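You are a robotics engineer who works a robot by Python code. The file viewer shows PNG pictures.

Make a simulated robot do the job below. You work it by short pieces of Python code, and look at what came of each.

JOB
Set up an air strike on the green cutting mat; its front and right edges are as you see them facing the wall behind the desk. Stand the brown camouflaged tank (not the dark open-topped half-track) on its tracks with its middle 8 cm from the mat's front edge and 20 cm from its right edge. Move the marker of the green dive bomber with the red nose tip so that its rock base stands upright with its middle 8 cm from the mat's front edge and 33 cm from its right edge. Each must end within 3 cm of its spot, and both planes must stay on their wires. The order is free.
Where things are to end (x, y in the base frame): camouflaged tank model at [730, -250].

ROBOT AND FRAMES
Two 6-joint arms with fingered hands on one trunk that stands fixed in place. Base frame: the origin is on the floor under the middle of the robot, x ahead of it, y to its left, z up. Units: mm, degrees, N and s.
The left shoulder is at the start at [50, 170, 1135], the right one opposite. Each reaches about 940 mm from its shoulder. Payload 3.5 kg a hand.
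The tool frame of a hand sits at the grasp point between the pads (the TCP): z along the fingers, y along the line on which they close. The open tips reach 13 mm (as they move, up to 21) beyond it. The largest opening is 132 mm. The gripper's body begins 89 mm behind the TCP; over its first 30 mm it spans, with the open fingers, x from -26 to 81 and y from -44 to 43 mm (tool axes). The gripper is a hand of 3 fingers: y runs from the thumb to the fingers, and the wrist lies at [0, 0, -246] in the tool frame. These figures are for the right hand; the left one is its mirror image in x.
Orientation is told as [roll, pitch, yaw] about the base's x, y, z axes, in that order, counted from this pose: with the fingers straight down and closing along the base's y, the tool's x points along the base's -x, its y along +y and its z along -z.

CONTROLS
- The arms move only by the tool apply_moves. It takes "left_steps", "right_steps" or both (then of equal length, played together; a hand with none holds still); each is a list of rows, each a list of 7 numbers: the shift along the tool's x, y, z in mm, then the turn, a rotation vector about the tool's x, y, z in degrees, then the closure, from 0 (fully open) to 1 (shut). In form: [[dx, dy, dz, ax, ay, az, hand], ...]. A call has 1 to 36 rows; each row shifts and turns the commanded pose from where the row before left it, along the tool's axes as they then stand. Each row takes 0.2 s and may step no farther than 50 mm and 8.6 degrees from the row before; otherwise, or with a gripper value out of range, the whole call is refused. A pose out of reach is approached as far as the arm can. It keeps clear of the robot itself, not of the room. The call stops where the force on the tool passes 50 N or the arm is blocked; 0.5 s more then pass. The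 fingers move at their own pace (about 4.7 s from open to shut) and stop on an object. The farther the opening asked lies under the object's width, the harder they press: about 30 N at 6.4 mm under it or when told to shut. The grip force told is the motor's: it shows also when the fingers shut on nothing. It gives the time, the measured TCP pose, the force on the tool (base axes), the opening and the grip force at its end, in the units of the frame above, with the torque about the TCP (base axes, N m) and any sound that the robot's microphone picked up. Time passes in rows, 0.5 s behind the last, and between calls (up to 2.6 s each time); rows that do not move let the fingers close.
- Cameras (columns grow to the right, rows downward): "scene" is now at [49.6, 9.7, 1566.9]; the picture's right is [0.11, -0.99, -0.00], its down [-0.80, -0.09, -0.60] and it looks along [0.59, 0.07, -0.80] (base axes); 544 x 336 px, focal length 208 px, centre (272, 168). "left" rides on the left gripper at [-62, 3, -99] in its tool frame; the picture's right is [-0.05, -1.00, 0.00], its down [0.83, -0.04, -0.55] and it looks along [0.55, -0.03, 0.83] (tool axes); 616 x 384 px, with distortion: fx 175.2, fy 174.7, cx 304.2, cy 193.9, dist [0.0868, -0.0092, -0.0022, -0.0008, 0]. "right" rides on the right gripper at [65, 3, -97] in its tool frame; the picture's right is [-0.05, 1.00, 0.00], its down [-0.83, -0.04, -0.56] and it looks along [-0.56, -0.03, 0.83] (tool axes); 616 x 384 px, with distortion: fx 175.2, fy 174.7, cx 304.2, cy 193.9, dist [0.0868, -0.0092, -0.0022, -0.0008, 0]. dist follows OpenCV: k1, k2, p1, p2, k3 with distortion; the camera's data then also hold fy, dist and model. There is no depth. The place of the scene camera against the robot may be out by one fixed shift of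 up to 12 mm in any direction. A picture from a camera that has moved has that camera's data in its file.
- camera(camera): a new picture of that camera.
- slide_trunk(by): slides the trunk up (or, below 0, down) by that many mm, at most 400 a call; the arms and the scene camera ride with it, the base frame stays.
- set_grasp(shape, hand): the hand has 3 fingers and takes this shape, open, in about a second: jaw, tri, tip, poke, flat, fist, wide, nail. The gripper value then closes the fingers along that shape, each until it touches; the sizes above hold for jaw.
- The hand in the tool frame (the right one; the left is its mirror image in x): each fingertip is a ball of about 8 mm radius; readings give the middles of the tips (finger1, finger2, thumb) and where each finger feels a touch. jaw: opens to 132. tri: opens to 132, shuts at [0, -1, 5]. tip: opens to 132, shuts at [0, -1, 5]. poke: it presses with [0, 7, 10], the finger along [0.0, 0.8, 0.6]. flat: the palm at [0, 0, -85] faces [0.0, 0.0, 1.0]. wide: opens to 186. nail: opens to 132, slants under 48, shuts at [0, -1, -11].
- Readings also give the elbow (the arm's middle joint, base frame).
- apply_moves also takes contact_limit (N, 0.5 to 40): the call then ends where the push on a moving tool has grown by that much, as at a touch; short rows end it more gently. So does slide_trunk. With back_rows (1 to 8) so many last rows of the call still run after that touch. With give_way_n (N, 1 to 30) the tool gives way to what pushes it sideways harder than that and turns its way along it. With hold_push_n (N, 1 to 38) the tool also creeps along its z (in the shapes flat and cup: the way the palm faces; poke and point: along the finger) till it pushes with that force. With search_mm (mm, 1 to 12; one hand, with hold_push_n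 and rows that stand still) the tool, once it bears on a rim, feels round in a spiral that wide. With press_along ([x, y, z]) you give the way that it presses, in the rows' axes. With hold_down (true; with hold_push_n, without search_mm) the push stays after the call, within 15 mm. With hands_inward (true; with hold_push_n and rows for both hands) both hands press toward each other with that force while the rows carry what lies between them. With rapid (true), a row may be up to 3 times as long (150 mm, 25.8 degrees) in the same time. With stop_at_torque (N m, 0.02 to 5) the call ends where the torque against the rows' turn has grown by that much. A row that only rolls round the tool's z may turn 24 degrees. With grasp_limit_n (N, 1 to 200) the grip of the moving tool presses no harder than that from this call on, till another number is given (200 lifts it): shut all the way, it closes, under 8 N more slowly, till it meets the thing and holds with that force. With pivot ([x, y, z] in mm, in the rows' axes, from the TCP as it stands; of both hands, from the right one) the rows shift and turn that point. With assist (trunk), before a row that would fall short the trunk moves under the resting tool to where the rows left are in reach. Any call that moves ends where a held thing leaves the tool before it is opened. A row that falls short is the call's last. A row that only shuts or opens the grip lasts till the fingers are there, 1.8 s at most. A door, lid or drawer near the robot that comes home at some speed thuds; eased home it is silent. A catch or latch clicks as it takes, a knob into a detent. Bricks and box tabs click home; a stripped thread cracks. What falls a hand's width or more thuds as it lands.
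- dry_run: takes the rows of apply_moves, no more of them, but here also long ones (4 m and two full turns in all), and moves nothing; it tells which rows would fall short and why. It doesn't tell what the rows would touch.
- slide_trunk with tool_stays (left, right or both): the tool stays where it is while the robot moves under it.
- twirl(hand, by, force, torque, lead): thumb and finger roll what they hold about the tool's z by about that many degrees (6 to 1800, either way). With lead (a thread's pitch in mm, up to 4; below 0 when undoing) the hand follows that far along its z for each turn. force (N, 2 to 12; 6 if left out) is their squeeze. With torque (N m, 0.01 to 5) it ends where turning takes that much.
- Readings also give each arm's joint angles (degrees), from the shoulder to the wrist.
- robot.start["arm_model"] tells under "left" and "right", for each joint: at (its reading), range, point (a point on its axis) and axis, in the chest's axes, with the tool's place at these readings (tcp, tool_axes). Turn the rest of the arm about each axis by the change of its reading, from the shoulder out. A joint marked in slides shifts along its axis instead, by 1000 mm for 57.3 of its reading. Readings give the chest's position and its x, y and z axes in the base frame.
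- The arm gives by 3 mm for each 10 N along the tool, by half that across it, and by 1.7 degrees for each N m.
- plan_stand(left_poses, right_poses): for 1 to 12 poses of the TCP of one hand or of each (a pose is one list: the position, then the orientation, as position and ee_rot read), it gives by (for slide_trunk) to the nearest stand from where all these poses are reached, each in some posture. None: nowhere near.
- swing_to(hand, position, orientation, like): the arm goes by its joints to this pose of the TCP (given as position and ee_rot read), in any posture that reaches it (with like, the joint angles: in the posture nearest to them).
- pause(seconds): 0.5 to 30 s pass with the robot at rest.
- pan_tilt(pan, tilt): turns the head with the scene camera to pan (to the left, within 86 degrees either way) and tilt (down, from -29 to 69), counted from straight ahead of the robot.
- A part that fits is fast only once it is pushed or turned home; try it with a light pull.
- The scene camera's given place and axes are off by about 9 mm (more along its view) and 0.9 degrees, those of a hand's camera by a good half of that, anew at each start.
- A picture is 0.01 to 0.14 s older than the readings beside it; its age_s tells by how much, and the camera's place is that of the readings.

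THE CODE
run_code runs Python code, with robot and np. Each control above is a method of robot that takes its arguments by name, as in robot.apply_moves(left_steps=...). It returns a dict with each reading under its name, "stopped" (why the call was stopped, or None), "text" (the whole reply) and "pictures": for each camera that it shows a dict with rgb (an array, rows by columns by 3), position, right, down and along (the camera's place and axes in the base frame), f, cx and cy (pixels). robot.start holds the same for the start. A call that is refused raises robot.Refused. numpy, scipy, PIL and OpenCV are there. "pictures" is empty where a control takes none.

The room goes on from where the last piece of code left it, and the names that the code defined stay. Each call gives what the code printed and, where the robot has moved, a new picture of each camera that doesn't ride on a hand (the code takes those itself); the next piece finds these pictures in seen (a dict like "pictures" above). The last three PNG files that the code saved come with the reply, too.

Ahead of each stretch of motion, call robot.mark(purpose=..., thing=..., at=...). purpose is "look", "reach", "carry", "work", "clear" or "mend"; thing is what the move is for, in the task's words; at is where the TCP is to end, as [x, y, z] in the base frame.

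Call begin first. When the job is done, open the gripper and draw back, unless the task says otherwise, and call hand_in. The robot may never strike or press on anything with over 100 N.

Request:
begin()

```text
The code runs in /workdir/runs/start0.
time_s: 0.0
left_position: [585.0, 172.7, 1102.0]
left_ee_rot: [-0.1, 0.1, 0.1]
left_wrist_force: [0.0, -0.7, -0.7]
left_moment: [-0.01, -0.01, 0.01]
left_gripper_width: 131.7
left_finger_force: 0.0
left_shape: jaw
left_fingertips: [[-12.1, 74.1, 4.6], [11.6, 74.1, 5.0], [0.2, -75.3, 3.7]]
left_joint angles: [0.4, 111.9, 0.0, 8.9, 0.0, -111.9, 89.6]
left_elbow: [490.8, 172.3, 1311.9]
right_position: [562.2, -314.0, 1045.9]
right_ee_rot: [0.0, 0.1, -0.1]
right_wrist_force: [-0.1, 0.2, 0.4]
right_moment: [0.01, 0.0, 0.0]
right_gripper_width: 131.9
right_finger_force: 0.1
right_shape: jaw
right_fingertips: [[12.2, 73.8, 5.1], [-12.0, 74.2, 4.9], [-0.5, -74.2, 4.0]]
right_joint angles: [15.7, 106.6, 0.0, 7.7, 0.0, -106.6, -105.7]
right_elbow: [470.1, -286.1, 1266.4]
trunk travel left (down, up): [-620.0, 90.0]
chest position: [1.1, 0.2, 1135.1]
chest axes: [[1.0, 0.0, -0.001], [0.0, 1.0, 0.0002], [0.001, -0.0002, 1.0]]
head pan, tilt: [6.5, 53.3]
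at 0 s; pictures: scene
```

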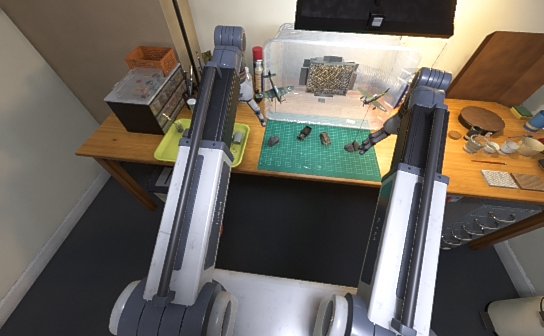

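```python
from PIL import Image
import cv2, json
print(robot.start.keys())
print(robot.start["arm_model"])
def save(p,name,scale=1,box=None):
    im=Image.fromarray(np.asarray(p['rgb']).astype(np.uint8))
    if box: im=im.crop(box)
    im=im.resize((int(im.width*scale),int(im.height*scale)),Image.BICUBIC)
    im.save(name)
P={}
for c in ['scene','left','right']:
    r=robot.camera(camera=c)
    P[c]=r['pictures'][c]
    print(c,{k:v for k,v in P[c].items() if k!='rgb'})
save(P['scene'],'s0.png',6,(230,60,430,200))
save(P['left'],'l0.png',2)
save(P['right'],'r0.png',2)
```

```text
dict_keys(['stopped', 'text', 'time_s', 'left_position', 'left_ee_rot', 'left_wrist_force', 'left_moment', 'left_gripper_width', 'left_finger_force', 'left_shape', 'left_fingertips', 'left_joint angles', 'left_elbow', 'right_position', 'right_ee_rot', 'right_wrist_force', 'right_moment', 'right_gripper_width', 'right_finger_force', 'right_shape', 'right_fingertips', 'right_joint angles', 'right_elbow', 'trunk travel left (down, up)', 'chest position', 'chest axes', 'head pan, tilt', 'pictures', 'arm_model'])
{'left': {'at': [0.38, 111.95, 0.0, 8.9, 0.0, -111.94, 89.63], 'range': [[-107.0, 107.0], [38.0, 138.0], [0.0, 0.0], [0.0, 16.0], [-164.0, 164.0], [-115.0, 115.0], [-172.0, 172.0]], 'point': [[49.0, 170.2, -129.2], [48.9, 170.2, 0.8], [327.0, 172.0, 113.2], [489.6, 173.1, 178.9], [489.6, 173.1, 178.9], [582.4, 173.7, 216.3], [582.4, 173.7, 151.3]], 'axis': [[-0.001, 0.0002, 1.0], [0.0065, -1.0, 0.0002], [0.0, 0.0, 0.0], [0.9272, 0.0061, 0.3746], [-0.9272, -0.0061, -0.3746], [0.0066, -1.0, 0.0001], [-0.001, 0.0001, 1.0]], 'slides': [False, False, False, True, False, False, False], 'tcp': [582.6, 173.7, -30.0], 'tool_axes': [[-1.0, -0.0001, -0.001], [-0.0001, 1.0, -0.0001], [0.001, -0.0001, -1.0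]]}, 'right': {'at': [15.74, 106.61, 0.0, 7.75, 0.0, -106.61, -105.74], 'range': [[-107.0, 107.0], [38.0, 138.0], [0.0, 0.0], [0.0, 16.0], [-164.0, 164.0], [-115.0, 115.0], [-172.0, 172.0]], 'point': [[49.0, -169.8, -129.2], [48.9, -169.8, 0.8], [325.5, -247.8, 86.9], [468.6, -288.1, 131.4], [468.6, -288.1, 131.4], [560.8, -314.1, 160.1], [560.9, -314.1, 95.1]], 'axis': [[0.001, -0.0002, -1.0], [-0.2713, -0.9625, -0.0001], [0.0, 0.0, 0.0], [0.922, -0.2599, 0.2868], [0.922, -0.2599, 0.2868], [-0.2713, -0.9625, 0.0], [0.0009, -0.0002, -1.0]], 'slides': [False, False, False, True, False, False, False], 'tcp': [561.0, -314.2, -86.3], 'tool_axes': [[-1.0, 0.0, -0.0009], [0.0, 1.0, -0.0002], [0.0009, -0.0002, -1.0]]}}
scene {'position': array([  49.6,    9.7, 1566.9]), 'right': array([ 1.124e-01, -9.937e-01, -3.000e-04]), 'down': array([-0.7976, -0.0901, -0.5964]), 'along': array([ 0.5926,  0.0673, -0.8027]), 'f': 207.6, 'cx': 272.0, 'cy': 168.0, 'age_s': 0.032}
left {'position': array([ 647.9,  176.3, 1201.4]), 'right': array([ 0.0526, -0.9986,  0.0012]), 'down': array([-0.83  , -0.0431,  0.5561]), 'along': array([-0.5553, -0.0303, -0.8311]), 'f': 175.2, 'cx': 304.2, 'cy': 193.9, 'fy': 174.7, 'dist': array([ 0.0868, -0.0092, -0.0022, -0.0008,  0.    ]), 'model': 'radial', 'age_s': 0.044}
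right {'position': array([ 498.6, -310.5, 1144. ]), 'right': array([ 5.260e-02,  9.986e-01, -2.000e-04]), 'down': array([ 0.8317, -0.0437,  0.5536]), 'along': array([ 0.5529, -0.0292, -0.8328]), 'f': 175.2, 'cx': 304.2, 'cy': 193.9, 'fy': 174.7, 'dist': array([ 0.0868, -0.0092, -0.0022, -0.0008,  0.    ]), 'model': 'radial', 'age_s': 0.03}
at 0 s; pictures: s0.png, l0.png, r0.png
```

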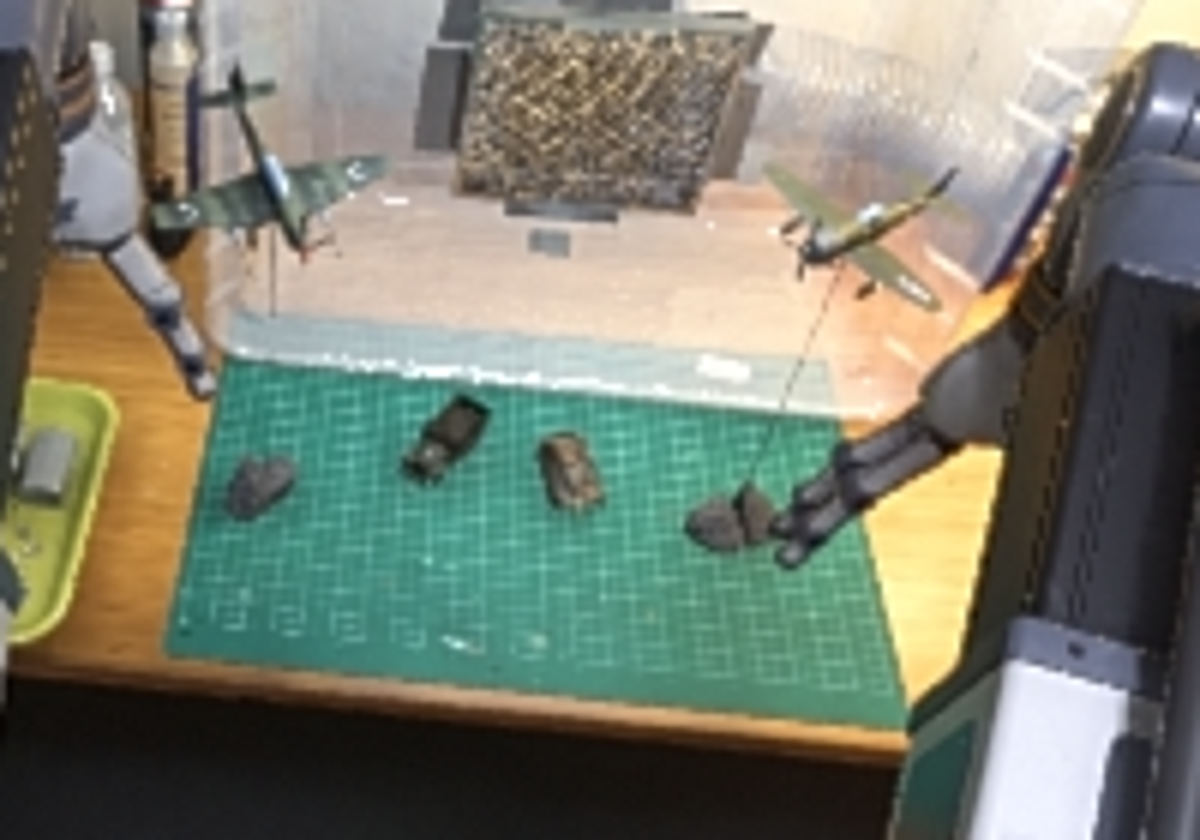

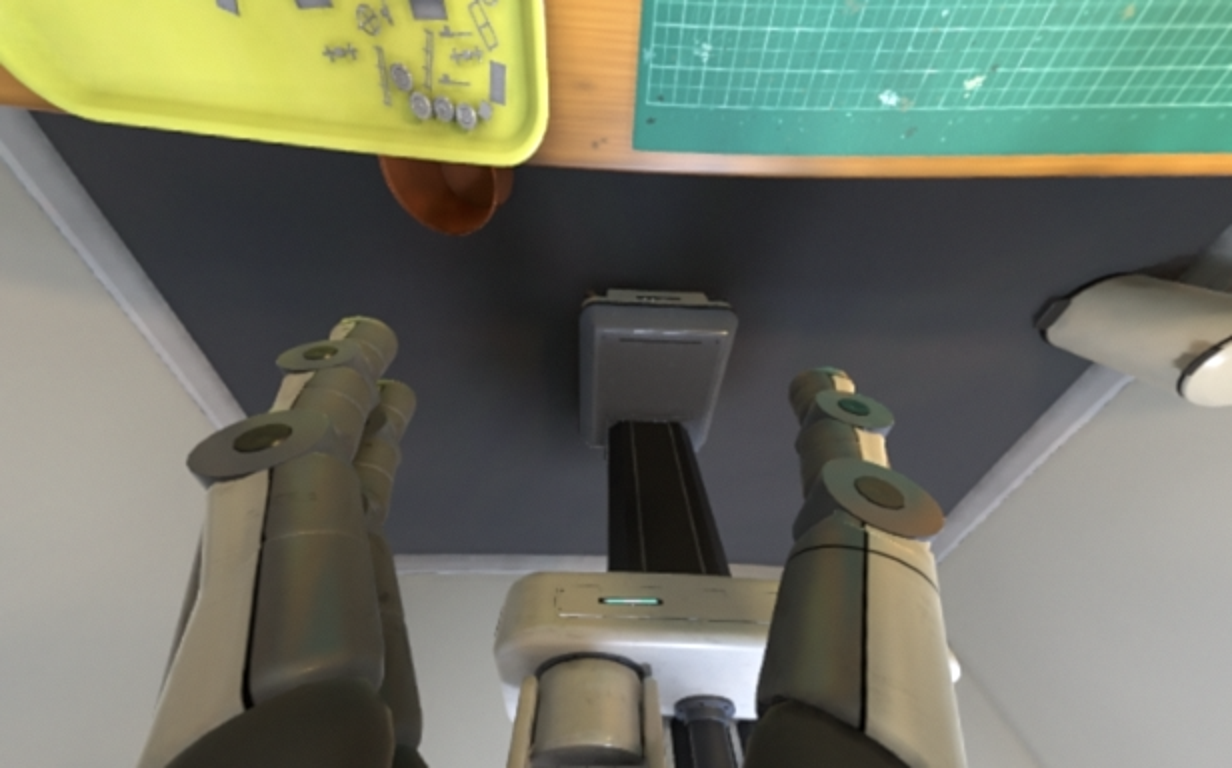

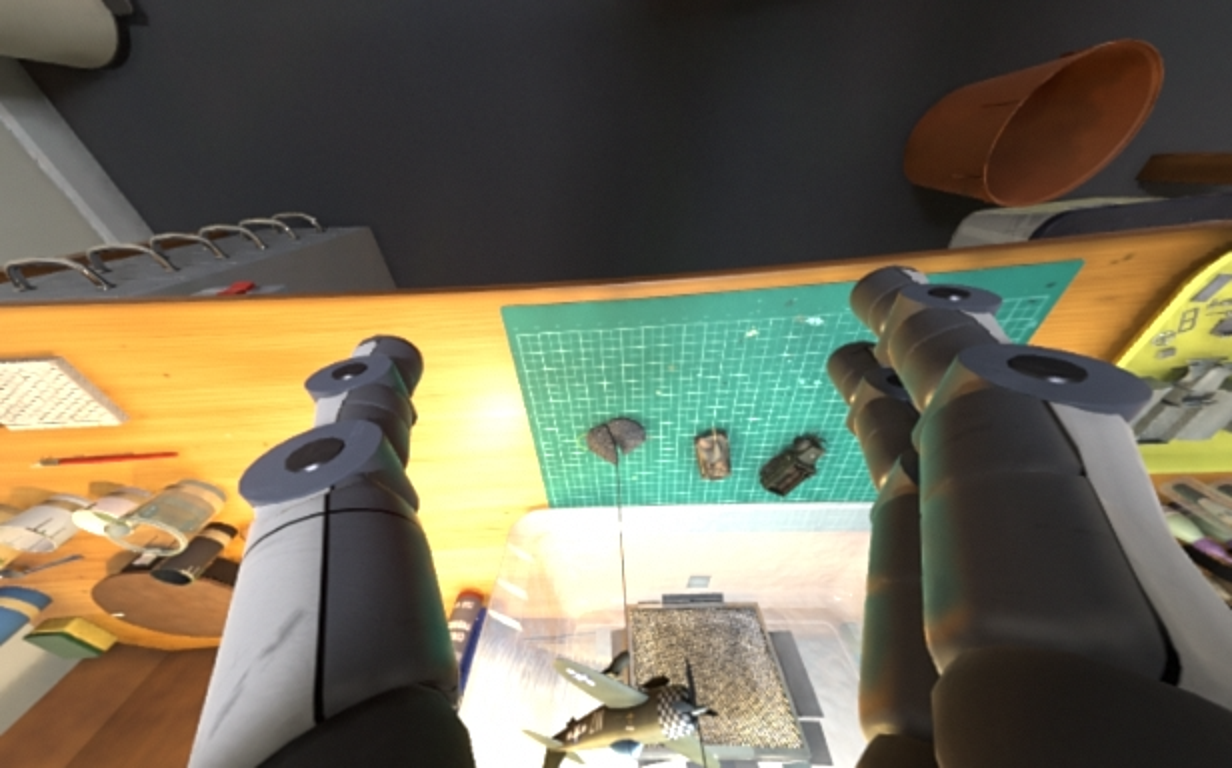

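```python
from scipy.spatial.transform import Rotation as Rot
def avg(c,n=8):
    ps=[robot.camera(camera=c)['pictures'][c] for i in range(n)]
    p=dict(ps[-1]); p['rgb']=np.mean([q['rgb'].astype(float) for q in ps],0)
    return p
def ray(p,uv):
    uv=np.array(uv,float)
    if 'dist' in p:
        K=np.array([[p['f'],0,p['cx']],[0,p['fy'],p['cy']],[0,0,1]])
        xy=cv2.undistortPointsIter(uv.reshape(1,1,2),K,np.array(p['dist']),None,None,(3,100,1e-8)).ravel()
    else: xy=(uv-[p['cx'],p['cy']])/p['f']
    d=xy[0]*np.array(p['right'])+xy[1]*np.array(p['down'])+np.array(p['along'])
    return np.array(p['position'],float),d/np.linalg.norm(d)
def onz(p,uv,z):
    o,d=ray(p,uv); return o+d*(z-o[2])/d[2]
def tri(*obs):
    A=np.zeros((3,3));b=np.zeros(3);rs=[ray(p,uv) for p,uv in obs]
    for o,d in rs:
        M=np.eye(3)-np.outer(d,d);A+=M;b+=M@o
    X=np.linalg.solve(A,b)
    return X.round(1),[round(float(np.linalg.norm(np.cross(X-o,d))),1) for o,d in rs]
def proj(p,X):
    v=np.array(X,float)-p['position']
    x,y,z=v@p['right'],v@p['down'],v@p['along']
    x/=z;y/=z
    if 'dist' in p:
        k1,k2,p1,p2,k3=p['dist'];r2=x*x+y*y;k=1+k1*r2+k2*r2*r2+k3*r2**3
        x,y=x*k+2*p1*x*y+p2*(r2+2*x*x),y*k+p1*(r2+2*y*y)+2*p2*x*y
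    return np.array([p['cx']+p['f']*x,p['cy']+p.get('fy',p['f'])*y])
from PIL import ImageDraw
def zoom(p,name,box,scale,step=10,gamma=1.0,pts=None):
    a=np.clip(np.asarray(p['rgb'],float)/255,0,1)**gamma*255
    im=Image.fromarray(a.astype(np.uint8)).crop(box)
    im=im.resize((int(im.width*scale),int(im.height*scale)),Image.LANCZOS)
    d=ImageDraw.Draw(im)
    for u in range((box[0]//step+1)*step,box[2],step):
        x=(u+.5-box[0])*scale; d.line([x,0,x,8],fill='red'); d.text((x+2,8),str(u),fill='red')
    for v in range((box[1]//step+1)*step,box[3],step):
        y=(v+.5-box[1])*scale; d.line([0,y,8,y],fill='red'); d.text((10,y-4),str(v),fill='red')
    if pts is not None:
        for X in pts:
            u,v=proj(p,X); x=(u+.5-box[0])*scale;y=(v+.5-box[1])*scale
            d.ellipse([x-2,y-2,x+2,y+2],outline='magenta')
    im.save(name)
for c in ['scene','left','right']: P[c]=avg(c)
S0,L0,R0=P['scene'],P['left'],P['right']
def sc(x,y): return (230+x/6-.5,60+y/6-.5)
def h(x,y): return (x/2-.5,y/2-.5)
print('FR',tri((S0,sc(908,730)),(R0,h(501,307))))
print('FL',tri((S0,sc(163,655)),(R0,h(1084,259)),(L0,h(633,149))))
print('FL',tri((R0,h(1084,259)),(L0,h(633,149))))
print('spot',tri((S0,sc(460,642)),(R0,h(813,320)),(L0,h(890,98))))
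print('spot',tri((S0,sc(537,641)),(R0,h(752,332)),(L0,h(975,82))))
print('spot',tri((R0,h(752,332)),(L0,h(975,82))))
print('tank',tri((S0,sc(571,470)),(R0,h(713,455))))
print('halft',tri((S0,sc(447,438)),(R0,h(792,465))))
print('rock2',tri((S0,sc(733,520)),(R0,h(615,440))))
zoom(S0,'s0.png',(245,60,335,160),11)
zoom(R0,'r0.png',(280,190,440,270),8)
save(S0,'s1.png',2.5)
```

```text
FR (array([ 648.5, -449.5,  728.4]), [1.2, 1.2])
FL (array([639. , 152.6, 750.8]), [0.8, 8.0, 7.4])
FL (array([638.8, 153.1, 750. ]), [7.7, 7.7])
spot (array([682.6, -85.7, 750. ]), [2.9, 6.7, 7.2])
spot (array([ 692.7, -151.3,  750.1]), [3.1, 5.8, 8.4])
spot (array([ 693.5, -151. ,  752.6]), [7.0, 7.0])
tank (array([ 867. , -180.7,  773.1]), [0.3, 0.3])
halft (array([887.7, -69.5, 778.4]), [1.1, 1.1])
rock2 (array([ 834.5, -320.9,  764.8]), [3.6, 3.6])
at 0 s; pictures: s0.png, r0.png, s1.png
```

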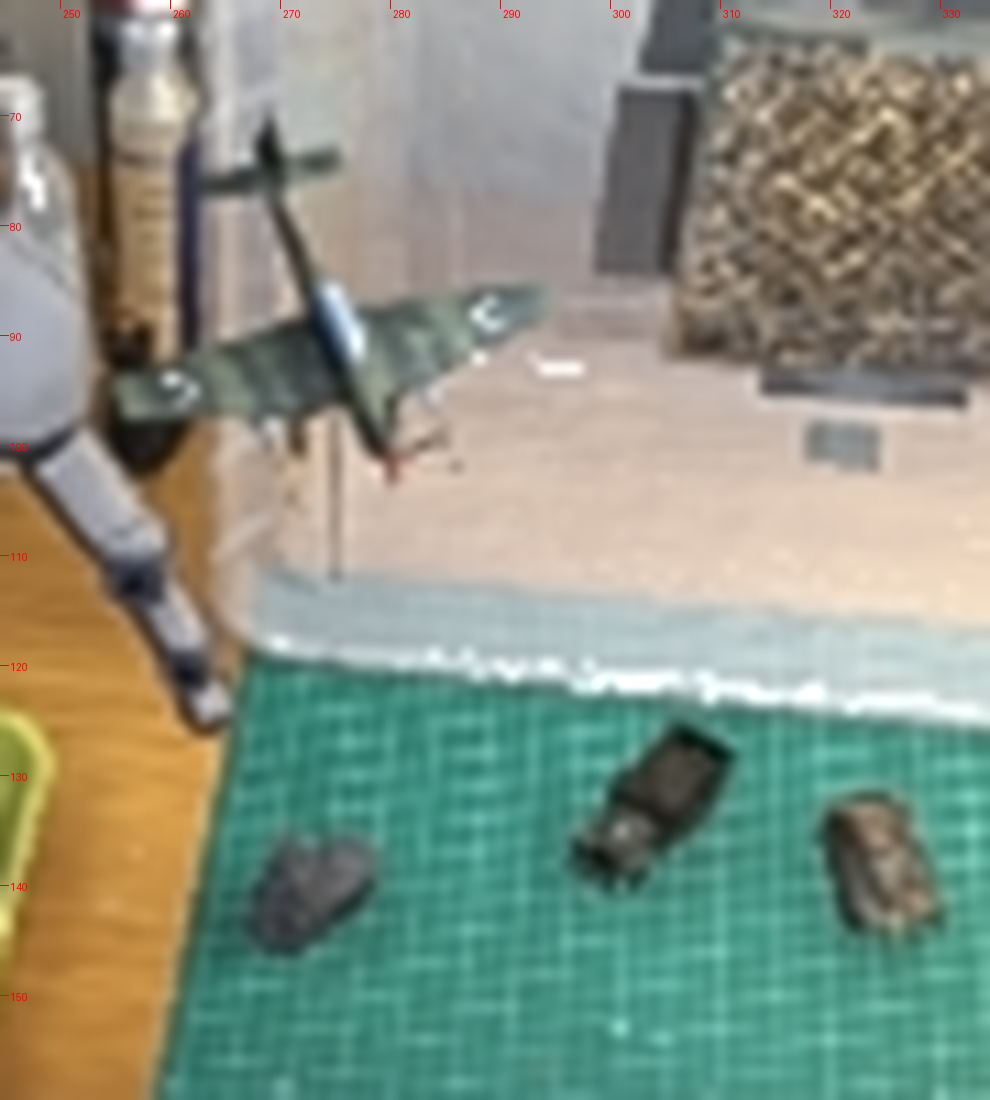

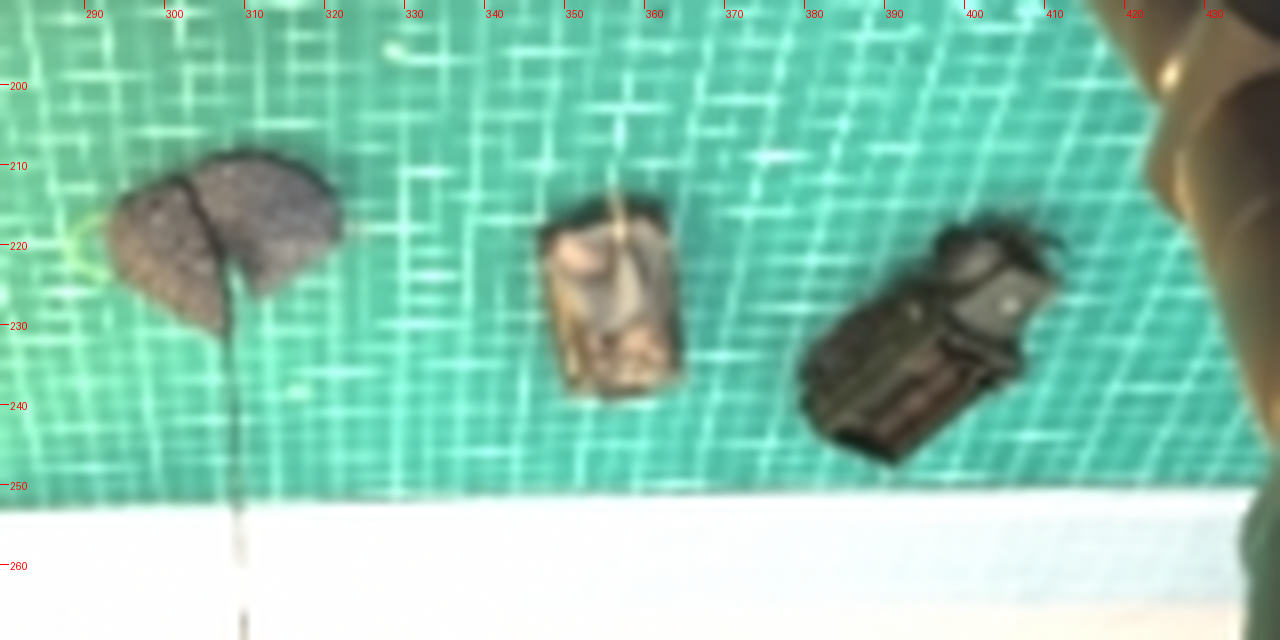

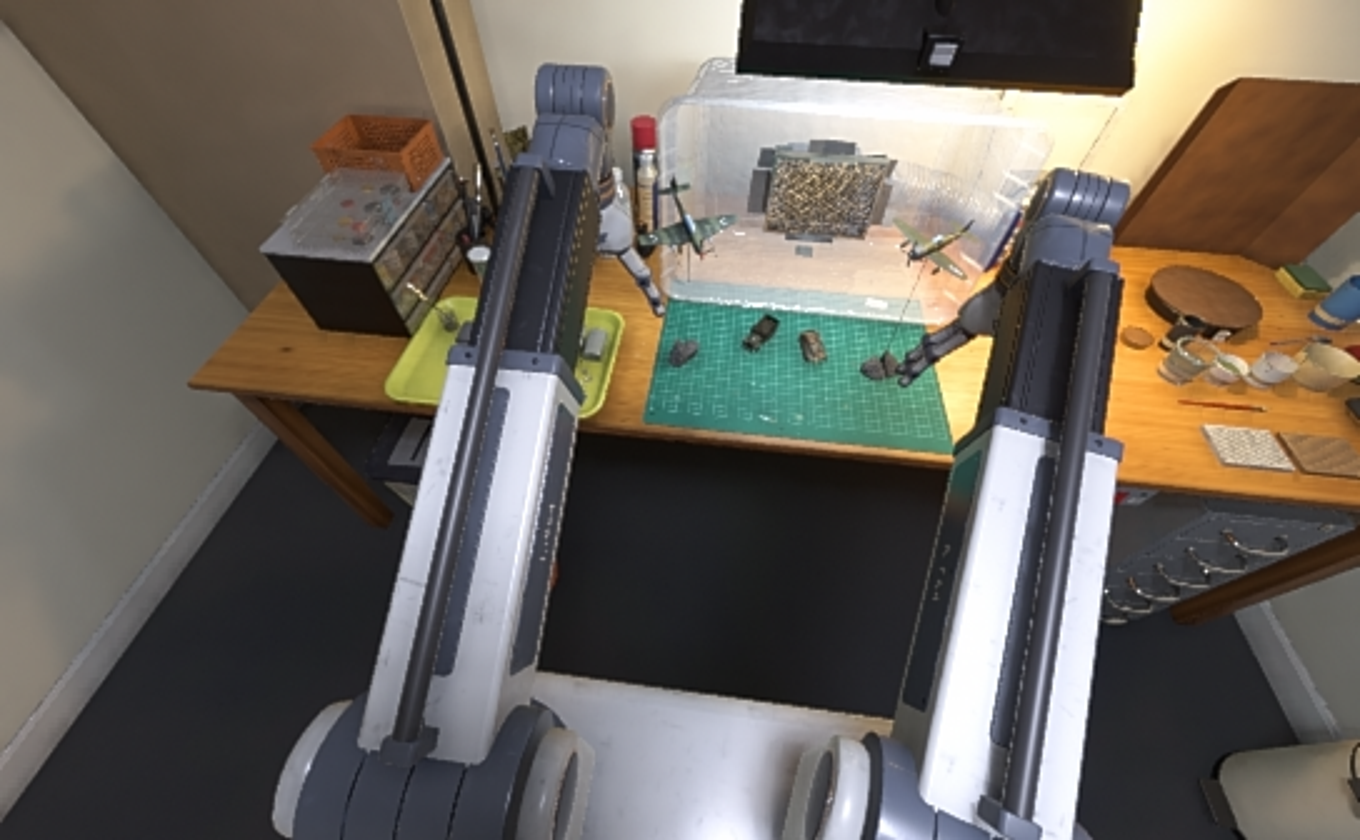

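```python
for n,p,uv in [('S FR',S0,sc(908,730)),('S FL',S0,sc(163,655)),('S BL',S0,sc(230,312)),('S BR',S0,sc(828,360)),('R FR',R0,h(501,307)),('R FL',R0,h(1084,259)),('L FL',L0,h(633,149)),('S box',S0,sc(500,380)),('R box',R0,h(700,505))]:
    print(n,onz(p,uv,752).round(1))
for n,p,uv in [('rock1',S0,(272.7,140.3)),('tank',S0,(324.5,138)),('tankR',R0,(355.5,226.5)),('rock2',R0,(307.5,219)),('rock2S',S0,sc(733,520))]:
    print(n,onz(p,uv,768).round(1))
zoom(S0,'s0.png',(335,70,405,160),12)
zoom(R0,'r0.png',(250,300,380,384),9)
# top-down rectified
def rect(p,z,x0,x1,y0,y1,s):
    xs=np.arange(x1,x0,-1/s);ys=np.arange(y1,y0,-1/s)
    Y,X=np.meshgrid(ys,xs)
    pts=np.stack([X,Y,np.full_like(X,z)],-1)
    uv=proj(p,pts)
    im=cv2.remap(np.asarray(p['rgb']).astype(np.float32),uv[0].astype(np.float32),uv[1].astype(np.float32),cv2.INTER_CUBIC)
    im=Image.fromarray(np.clip(im,0,255).astype(np.uint8));d=ImageDraw.Draw(im)
    st=50 if x1-x0>200 else 10
    for x in range(int(np.ceil(x0/st)*st),int(x1),st): d.line([0,(x1-x)*s,10,(x1-x)*s],fill='red');d.text((12,(x1-x)*s-4),str(x),fill='red')
    for y in range(int(np.ceil(y0/st)*st),int(y1),st): d.line([(y1-y)*s,0,(y1-y)*s,10],fill='red');d.text(((y1-y)*s-8,12),str(y),fill='red')
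    return im
rect(S0,752,600,1150,-500,250,1.6).save('s1.png')
```

```text
S FR [ 632.1 -435.6  752. ]
S FL [638.8 151.9 752. ]
S BL [1077.1  151.9  752. ]
S BR [1069.8 -443.2  752. ]
R FR [ 639.5 -442.6  752. ]
R FL [630.7 152.6 752. ]
L FL [646.2 151.2 752. ]
S box [1004.  -121.7  752. ]
R box [1004.3 -183.1  752. ]
rock1 [822.3  93.6 768. ]
tank [ 870.5 -180.9  768. ]
tankR [ 870.4 -180.4  768. ]
rock2 [ 834.6 -318.8  768. ]
rock2S [ 826.4 -319.1  768. ]
at 0 s; pictures: s0.png, r0.png, s1.png
```

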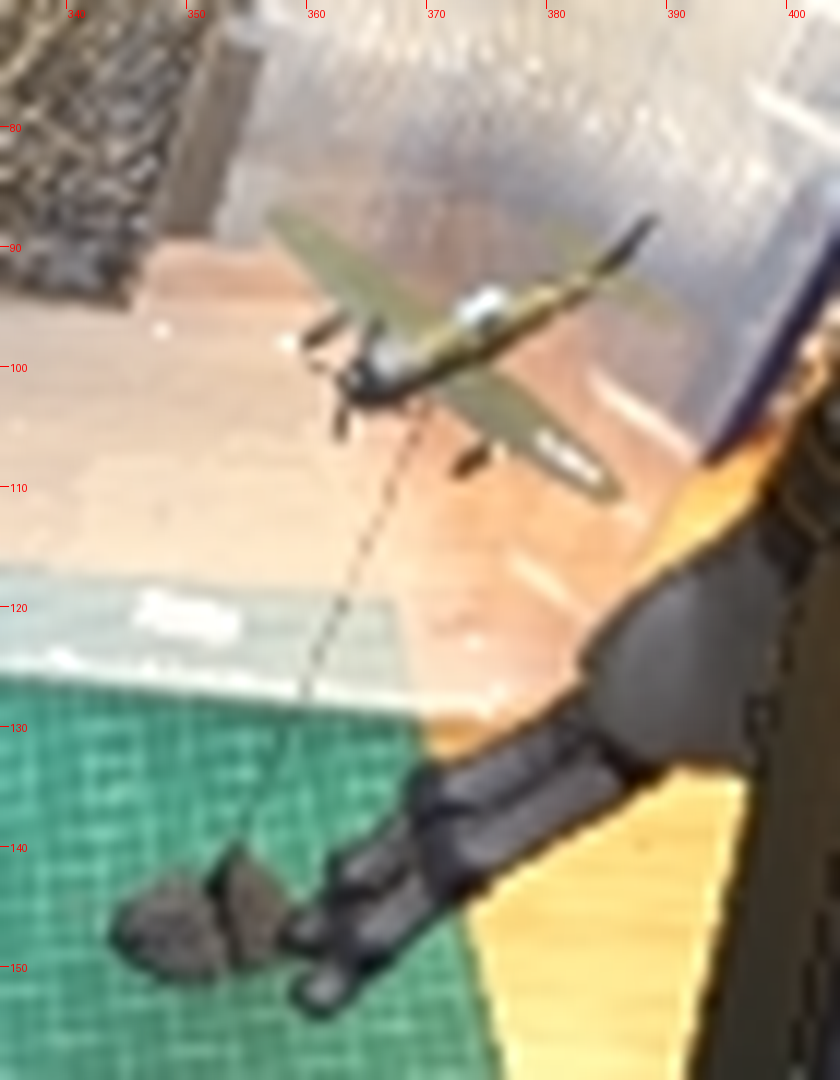

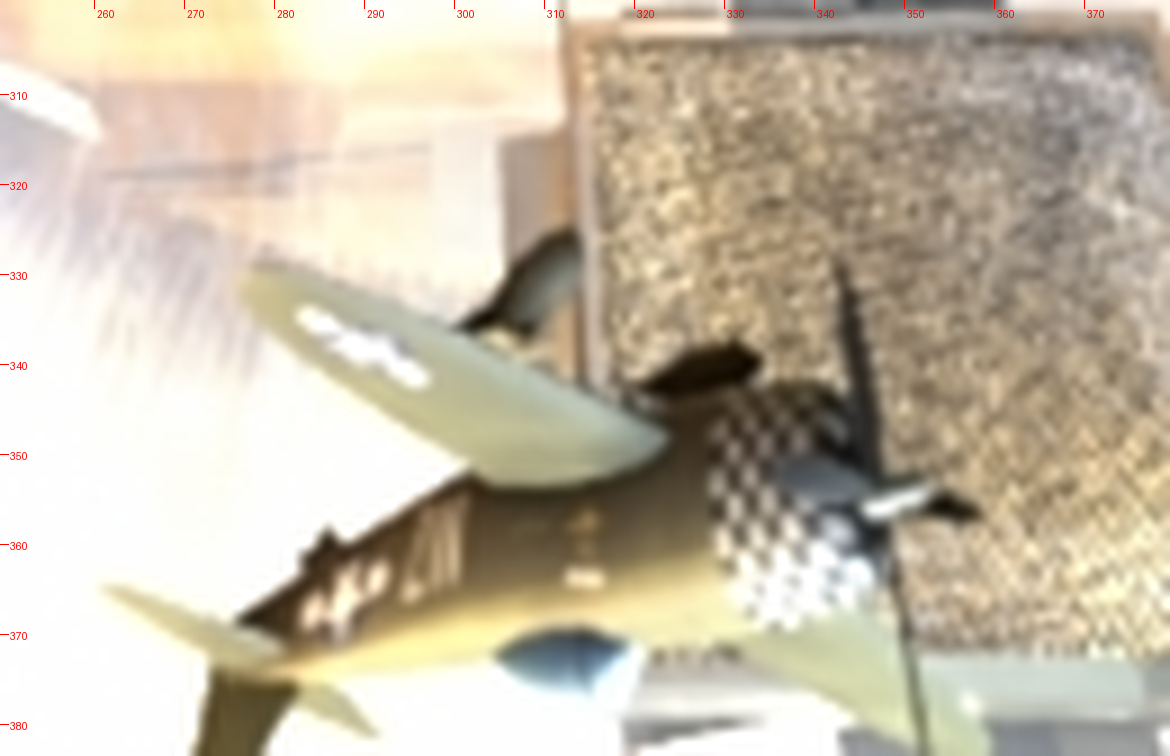

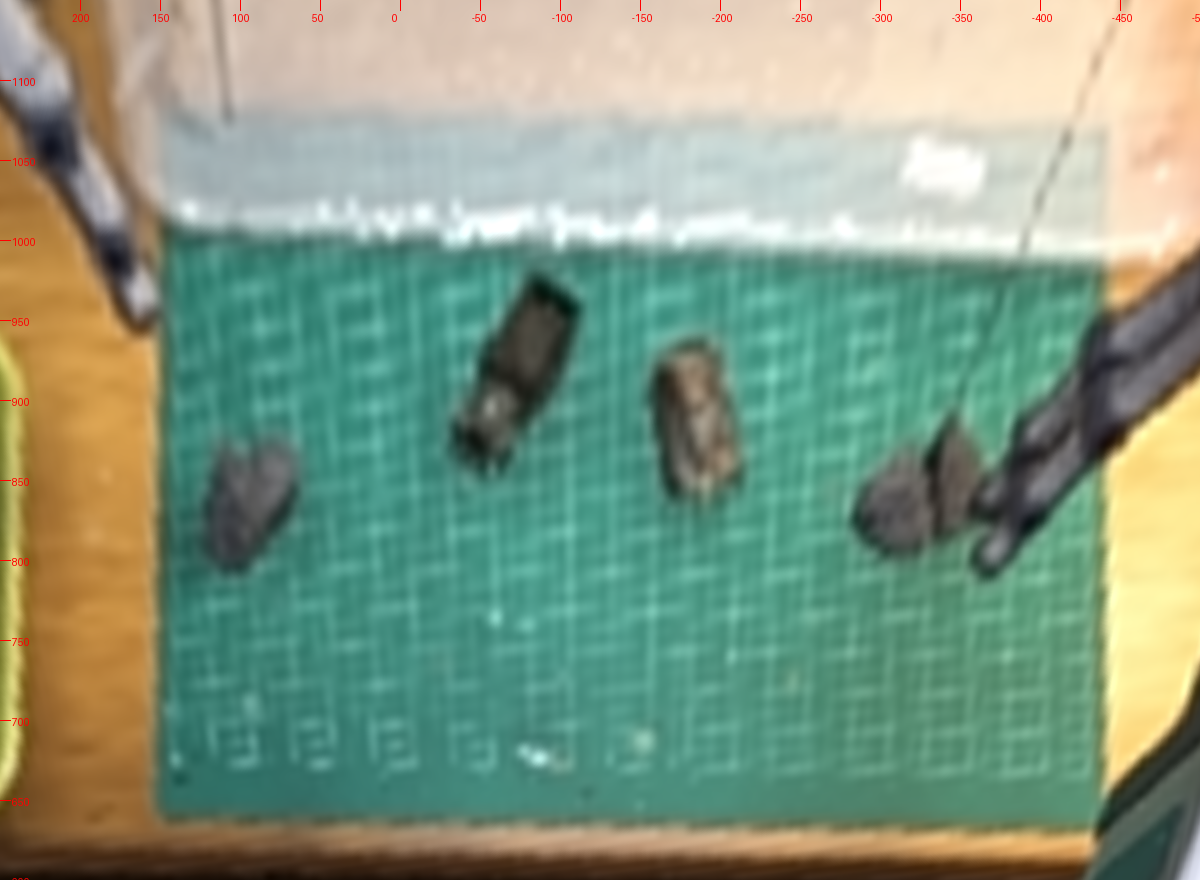

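```python
from scipy.optimize import least_squares
def adj(p,e):
    q=dict(p); A=np.stack([p['right'],p['down'],p['along']],1)
    q['position']=np.array(p['position'])+A@e[:3]
    B=A@Rot.from_rotvec(np.radians(e[3:6])).as_matrix()
    q['right'],q['down'],q['along']=B.T
    return q
obs=[('S','FR',sc(908,730)),('S','FL',sc(163,655)),('S','BL',sc(230,312)),('S','BR',sc(828,360)),('R','FR',h(501,307)),('R','FL',h(1084,259)),('L','FL',h(633,149)),
('S','a',sc(460,642)),('R','a',h(813,320)),('L','a',h(890,98)),('S','b',sc(537,641)),('R','b',h(752,332)),('L','b',h(975,82)),
('S','can',(374.5,95)),('R','can',(312,373)),('S','wt',(386,111)),('R','wt',(277,330)),('S','c',sc(650,617)),('R','c',h(663,354)),('L','c',h(1129,12)),('S','d',sc(495,671)),('R','d',h(791,301)),('L','d',h(912,131))]
free={'a':[685,-85],'b':[695,-150],'c':[730,-245],'d':[660,-115]}
def unpack(x):
    z=x[18]; pts={'FR':[650+x[19],-450+x[20],z],'FL':[650+x[19],150+x[20],z],'BL':[1100+x[19],150+x[20],z],'BR':[1100+x[19],-450+x[20],z]}
    for i,k in enumerate(free): pts[k]=[x[21+2*i],x[22+2*i],z]
    pts['can']=x[29:32];pts['wt']=x[32:35]
    return {'S':adj(S0,x[0:6]),'L':adj(L0,x[6:12]),'R':adj(R0,x[12:18])},pts
def res(x):
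    cams,pts=unpack(x)
    r=[(proj(cams[c],pts[k])-uv)/0.6 for c,k,uv in obs]
    r+= [x[0:3]/7,x[3:6]/.6,x[6:9]/3.5,x[9:12]/.35,x[12:15]/3.5,x[15:18]/.35,x[19:21]/3]
    return np.concatenate(r)
x0=np.r_[np.zeros(18),748,0,0,np.ravel(list(free.values())),830,-320,1000,750,-350,1000]
s=least_squares(res,x0);print(s.cost,s.x.round(1));print(res(s.x).round(1))
cams,pts=unpack(s.x);ES,EL,ER=s.x[0:6],s.x[6:12],s.x[12:18];ZM=s.x[18]
Sa,La,Ra=cams['S'],cams['L'],cams['R']
print('tank',tri((Sa,(324.5,138)),(Ra,(355.5,226.5))))
print('rock2 top',tri((Sa,(354.3,140)),(Ra,(307.5,232))))
print('nose',tri((Sa,(364,102)),(Ra,(349,355))))
print('tail',tri((Sa,(384,92)),(Ra,(276,372))))
print('rock1',onz(Sa,(272.7,140.3),ZM+15))
for n,uv in [('can',(275,89)),('nose',(280.3,102)),('tail',(268.7,72)),('lw',(255,95)),('rw',(294,86.5)),('wiretop',(275,97.5))]:
    print(n,[onz(Sa,uv,z).round(0) for z in (960,1000,1040)])
```

```text
52.17910622306104 [ 2.0000e-01  7.0000e-01 -5.7000e+00  3.0000e-01  1.0000e-01 -5.0000e-01
 -8.0000e-01 -6.0000e-01  7.0000e-01  1.0000e-01 -5.0000e-01  9.0000e-01
 -2.0000e+00  4.4000e+00  3.2000e+00 -6.0000e-01 -5.0000e-01  4.0000e-01
  7.4930e+02 -3.2000e+00  1.3000e+00  6.8650e+02 -8.8100e+01  6.9620e+02
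 -1.5580e+02  7.3270e+02 -2.5440e+02  6.6230e+02 -1.1980e+02  8.4080e+02
 -3.2350e+02  1.0729e+03  7.6860e+02 -3.6330e+02  1.0519e+03]
[ 1.  -0.5 -0.1 -0.3  0.7 -0.7 -1.3 -0.8 -0.  -1.8  0.1  1.2  0.1 -0.1
 -1.3  0.6 -0.2 -1.7  0.4 -0.9  0.1  0.5 -1.1 -1.9 -0.9 -1.4  0.  -0.
  0.  -0.  -0.2  0.1 -0.   0.   1.3  0.8  3.1  5.7  1.4  2.8 -0.3  0.1
 -1.6 -0.9 -1.3 -0.9  0.   0.1 -0.8  0.5  0.2 -0.8 -0.2 -0.2  0.2  0.3
 -1.5  2.7 -0.6  1.3  0.9 -1.8 -1.3  1.  -1.1  0.4]
tank (array([ 886.7, -185.7,  764.8]), [0.5, 0.5])
rock2 top (array([ 847.6, -326.6,  811.7]), [4.2, 4.2])
nose (array([ 794.5, -276.7, 1067.9]), [0.3, 0.3])
tail (array([ 891.9, -379.2, 1059.2]), [1.8, 1.8])
rock1 [834.03536912  93.12076783 764.3388447 ]
can [array([1009.,  103.,  960.]), array([ 946.,   97., 1000.]), array([ 883.,   91., 1040.])]
nose [array([903.,  66., 960.]), array([ 847.,   62., 1000.]), array([ 791.,   59., 1040.])]
tail [array([1172.,  157.,  960.]), array([1098.,  147., 1000.]), array([1024.,  138., 1040.])]
lw [array([944., 197., 960.]), array([ 885.,  185., 1000.]), array([ 827.,  172., 1040.])]
rw [array([1045.,    7.,  960.]), array([ 979.,    8., 1000.]), array([ 914.,    8., 1040.])]
wiretop [array([936.,  95., 960.]), array([ 878.,   90., 1000.]), array([ 820.,   84., 1040.])]
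at 0 s; pictures: none, as the robot has not moved
```

```python
obs=[o for o in obs if not (o[1]=='c')]
s=least_squares(res,x0);print(s.cost,np.round(s.x,1).tolist())
cams,pts=unpack(s.x);ES,EL,ER=s.x[0:6],s.x[6:12],s.x[12:18];ZM=s.x[18]
Sa,La,Ra=cams['S'],cams['L'],cams['R']
np.set_printoptions(suppress=True,precision=2)
print('tank',tri((Sa,(324.5,138)),(Ra,(355.5,226.5))))
a=rect(Ra,770,810,960,-260,-110,4);b=rect(Sa,770,810,960,-260,-110,4)
im=Image.new('RGB',(1200,600));im.paste(a,(0,0));im.paste(b,(600,0));im.save('r0.png')
RZ=np.diag([-1.,1,-1])
def RM(rpy): return Rot.from_euler('xyz',rpy,degrees=True).as_matrix()@RZ
last=robot.start
def pose(hand): return np.array(last[hand+'_position'],float),RM(last[hand+'_ee_rot'])
from scipy.interpolate import CubicSpline, PchipInterpolator
def path(hand,wps,n,g0,g1=None,start=None,ease=True):
    """smooth path through waypoints [(pos,rpy)], n rows"""
    p0,R0_=start if start is not None else pose(hand)
    ps=[p0]+[np.array(w[0],float) for w in wps]
    rv=[np.zeros(3)]+[Rot.from_matrix(RM(w[1])@R0_.T).as_rotvec() for w in wps]
    d=[0]+[max(np.linalg.norm(ps[i+1]-ps[i]),np.degrees(np.linalg.norm(rv[i+1]-rv[i]))*4,1e-3) for i in range(len(wps))]
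    t=np.cumsum(d);t/=t[-1]
    f=PchipInterpolator(t,np.c_[ps,rv])
    rows=[];pp,Rp=p0,R0_
    if g1 is None:g1=g0
    for i in range(1,n+1):
        u=i/n
        if ease: u=0.3*u+0.7*(3*u*u-2*u**3)
        v=f(u);p=v[:3];R=Rot.from_rotvec(v[3:]).as_matrix()@R0_
        rows.append([*(Rp.T@(p-pp)),*np.degrees(Rot.from_matrix(Rp.T@R).as_rotvec()),g0+(g1-g0)*min(1,i/n*1.3)])
        pp,Rp=p,R
    return [[float(x) for x in r] for r in rows]
def go(hand,rows,**kw):
    global last
    last=robot.apply_moves(**{hand+'_steps':rows},**kw)
    print('\n'.join(l for l in last['text'].split('\n') if not l.startswith('left' if hand=='right' else 'right')))
    print('stopped',last['stopped'])
    return last
for pit in (-40,-45):
    rows=path('right',[([790,-203,865],[0,pit,10]),([885,-186,772],[0,pit,10])],16,0,.35)
    print(robot.dry_run(right_steps=rows)['text'])
```

```text
12.152366808007022 [-1.0, -0.9, -6.2, 0.3, 0.1, -0.5, -0.1, -0.6, 1.2, 0.0, -0.3, 0.2, -3.0, 5.0, 3.4, -0.4, -0.3, 0.6, 750.2, -3.6, 2.2, 688.1, -86.4, 698.3, -153.9, -29450.1, 24679.2, 664.2, -118.3, 848.7, -325.2, 1070.0, 777.5, -366.1, 1047.7]
tank (array([ 890. , -184.9,  762. ]), [0.8, 0.8])
right hand would fall short: row 16 (row 16: joint 3 at its end (1 is at the shoulder); short by 7.0 mm and 0.0 degrees; the last pose is in reach with the trunk moved by -50.0 mm; with assist the robot looks for a place from which the rows are in reach)
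right fingertips at the last pose, as now bent (base frame): [[866.0, -114.0, 762.0], [884.0, -111.0, 778.0], [901.0, -259.0, 771.0]]
every row is in reach
right fingertips at the last pose, as now bent (base frame): [[867.0, -114.0, 762.0], [884.0, -111.0, 779.0], [901.0, -259.0, 771.0]]
at 0 s; pictures: scene, r0.png
```

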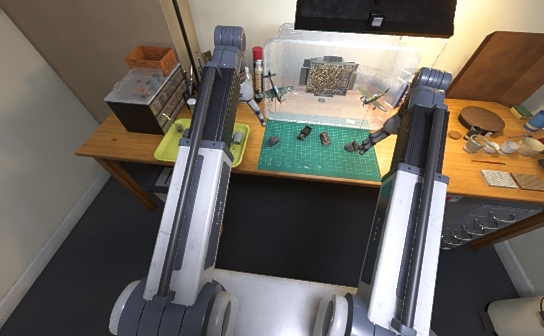

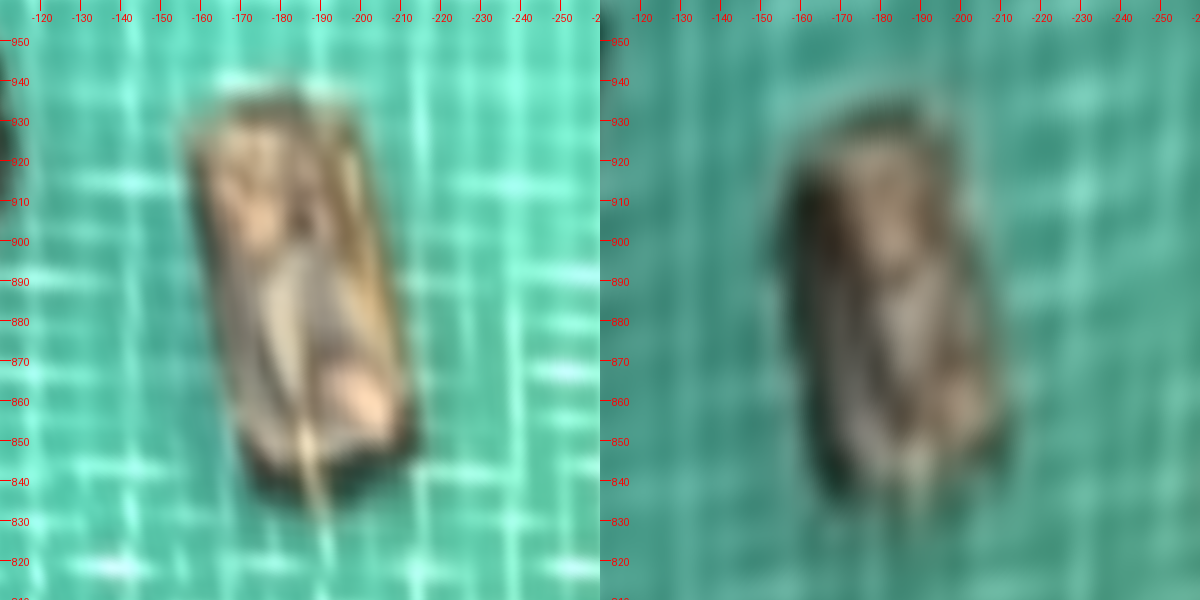

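```python
O=[0,-42,11]
print(robot.dry_run(right_steps=path('right',[([835,-195,825],O),([880,-186,775],O)],16,0,.4))['text'])
robot.mark(purpose='reach',thing='brown camouflaged tank',at=[835,-195,825])
rows=path('right',[([835,-195,825],O)],14,0,.42)
go('right',rows)
R1=adj(avg('right'),ER)
save(R1,'r1.png',2)
u,v=proj(R1,[886,-185,762]);print(u,v)
zoom(R1,'r0.png',(int(u)-60,int(v)-45,int(u)+60,int(v)+45),10,pts=[[886,-185,762]])
```

```text
every row is in reach
right fingertips at the last pose, as now bent (base frame): [[860.0, -114.0, 765.0], [878.0, -111.0, 781.0], [897.0, -259.0, 774.0]]
time_s: 3.9
right_position: [835.8, -196.4, 825.6]
right_ee_rot: [0.1, -41.8, 10.9]
right_wrist_force: [0.6, 0.6, -0.2]
right_moment: [0.01, 0.02, -0.03]
right_gripper_width: 77.0
right_finger_force: 0.0
right_shape: jaw
right_fingertips: [[12.2, 46.0, 5.5], [-11.5, 46.0, 6.1], [-0.7, -46.6, 4.0]]
right_joint angles: [5.3, 78.8, 0.0, 12.4, 17.3, -39.3, -115.8]
right_elbow: [572.2, -219.5, 1029.9]
right joints allow a turn about the tool's z of: [290.0, -50.0]
trunk travel left (down, up): [-620.0, 90.0]
chest position: [1.3, 0.3, 1135.1]
chest axes: [[1.0, 0.0, -0.0011], [0.0, 1.0, 0.0001], [0.0011, -0.0001, 1.0]]
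head pan, tilt: [6.5, 53.3]
stopped None
309.4283996638272 139.5119898358456
at 4 s; pictures: scene, r1.png, r0.png
```

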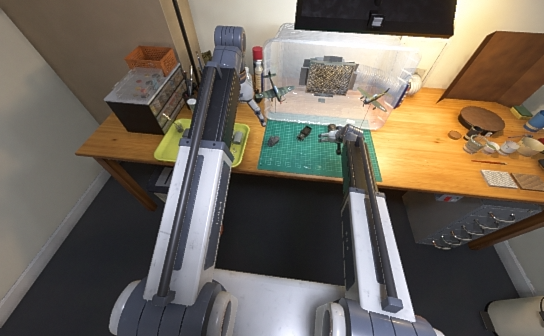

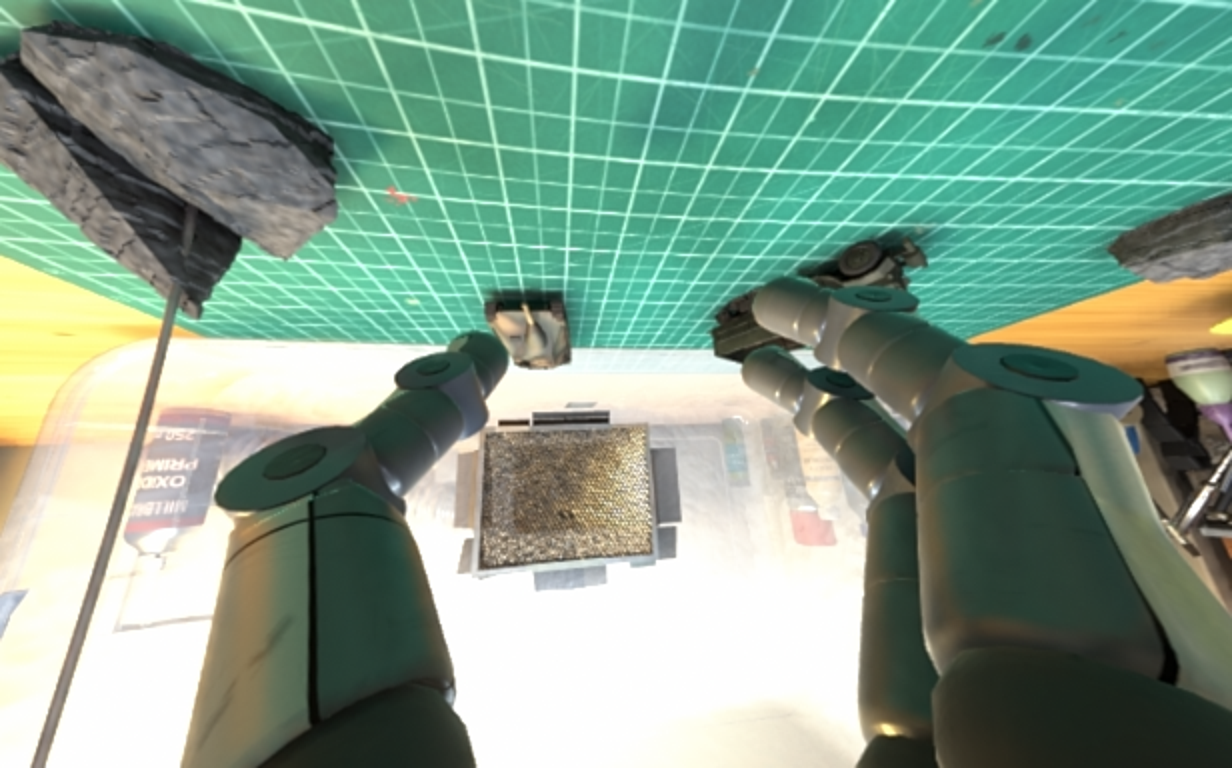

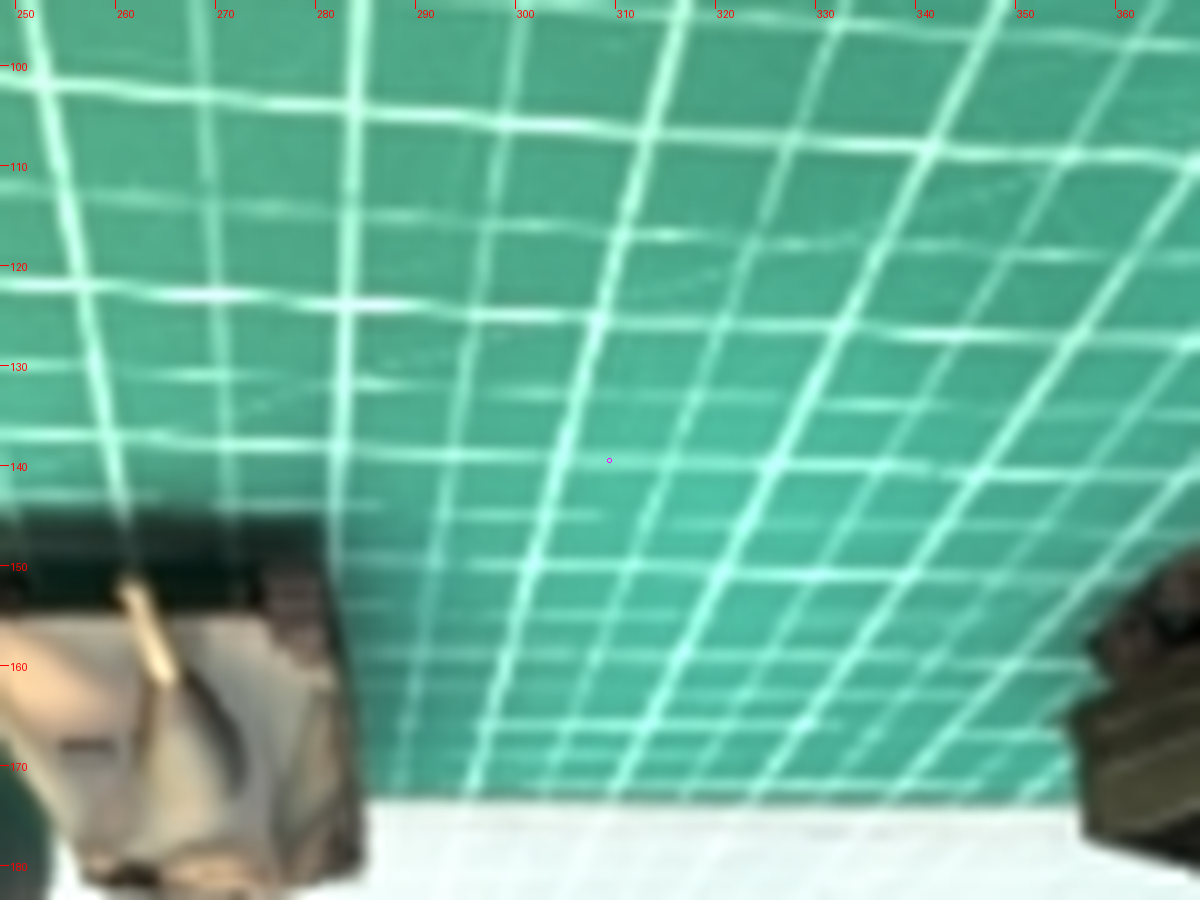

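```python
print({k:v for k,v in R1.items() if k!='rgb'})
S1=adj(avg('scene'),ES)
R1b=adj(avg('right',4),ER)
print(np.abs(R1b['rgb']-R1['rgb']).mean())
a=rect(R1b,ZM,740,1040,-380,-20,2);b=rect(Ra,ZM,740,1040,-380,-20,2)
im=Image.new('RGB',(1440,600));im.paste(a,(0,0));im.paste(b,(720,0));im.save('r1.png')
zoom(S1,'s0.png',(280,100,380,170),12)
zoom(R1b,'r0.png',(225,130,305,200),12)
```

```text
{'position': array([ 727.92, -217.87,  859.08]), 'right': array([-0.14,  0.99,  0.04]), 'down': array([ 0.25, -0.01,  0.97]), 'along': array([ 0.96,  0.15, -0.24]), 'f': 175.2, 'cx': 304.2, 'cy': 193.9, 'fy': 174.7, 'dist': array([ 0.09, -0.01, -0.  , -0.  ,  0.  ]), 'model': 'radial', 'age_s': 0.032}
2.163286217363366
at 4 s; pictures: r1.png, s0.png, r0.png
```

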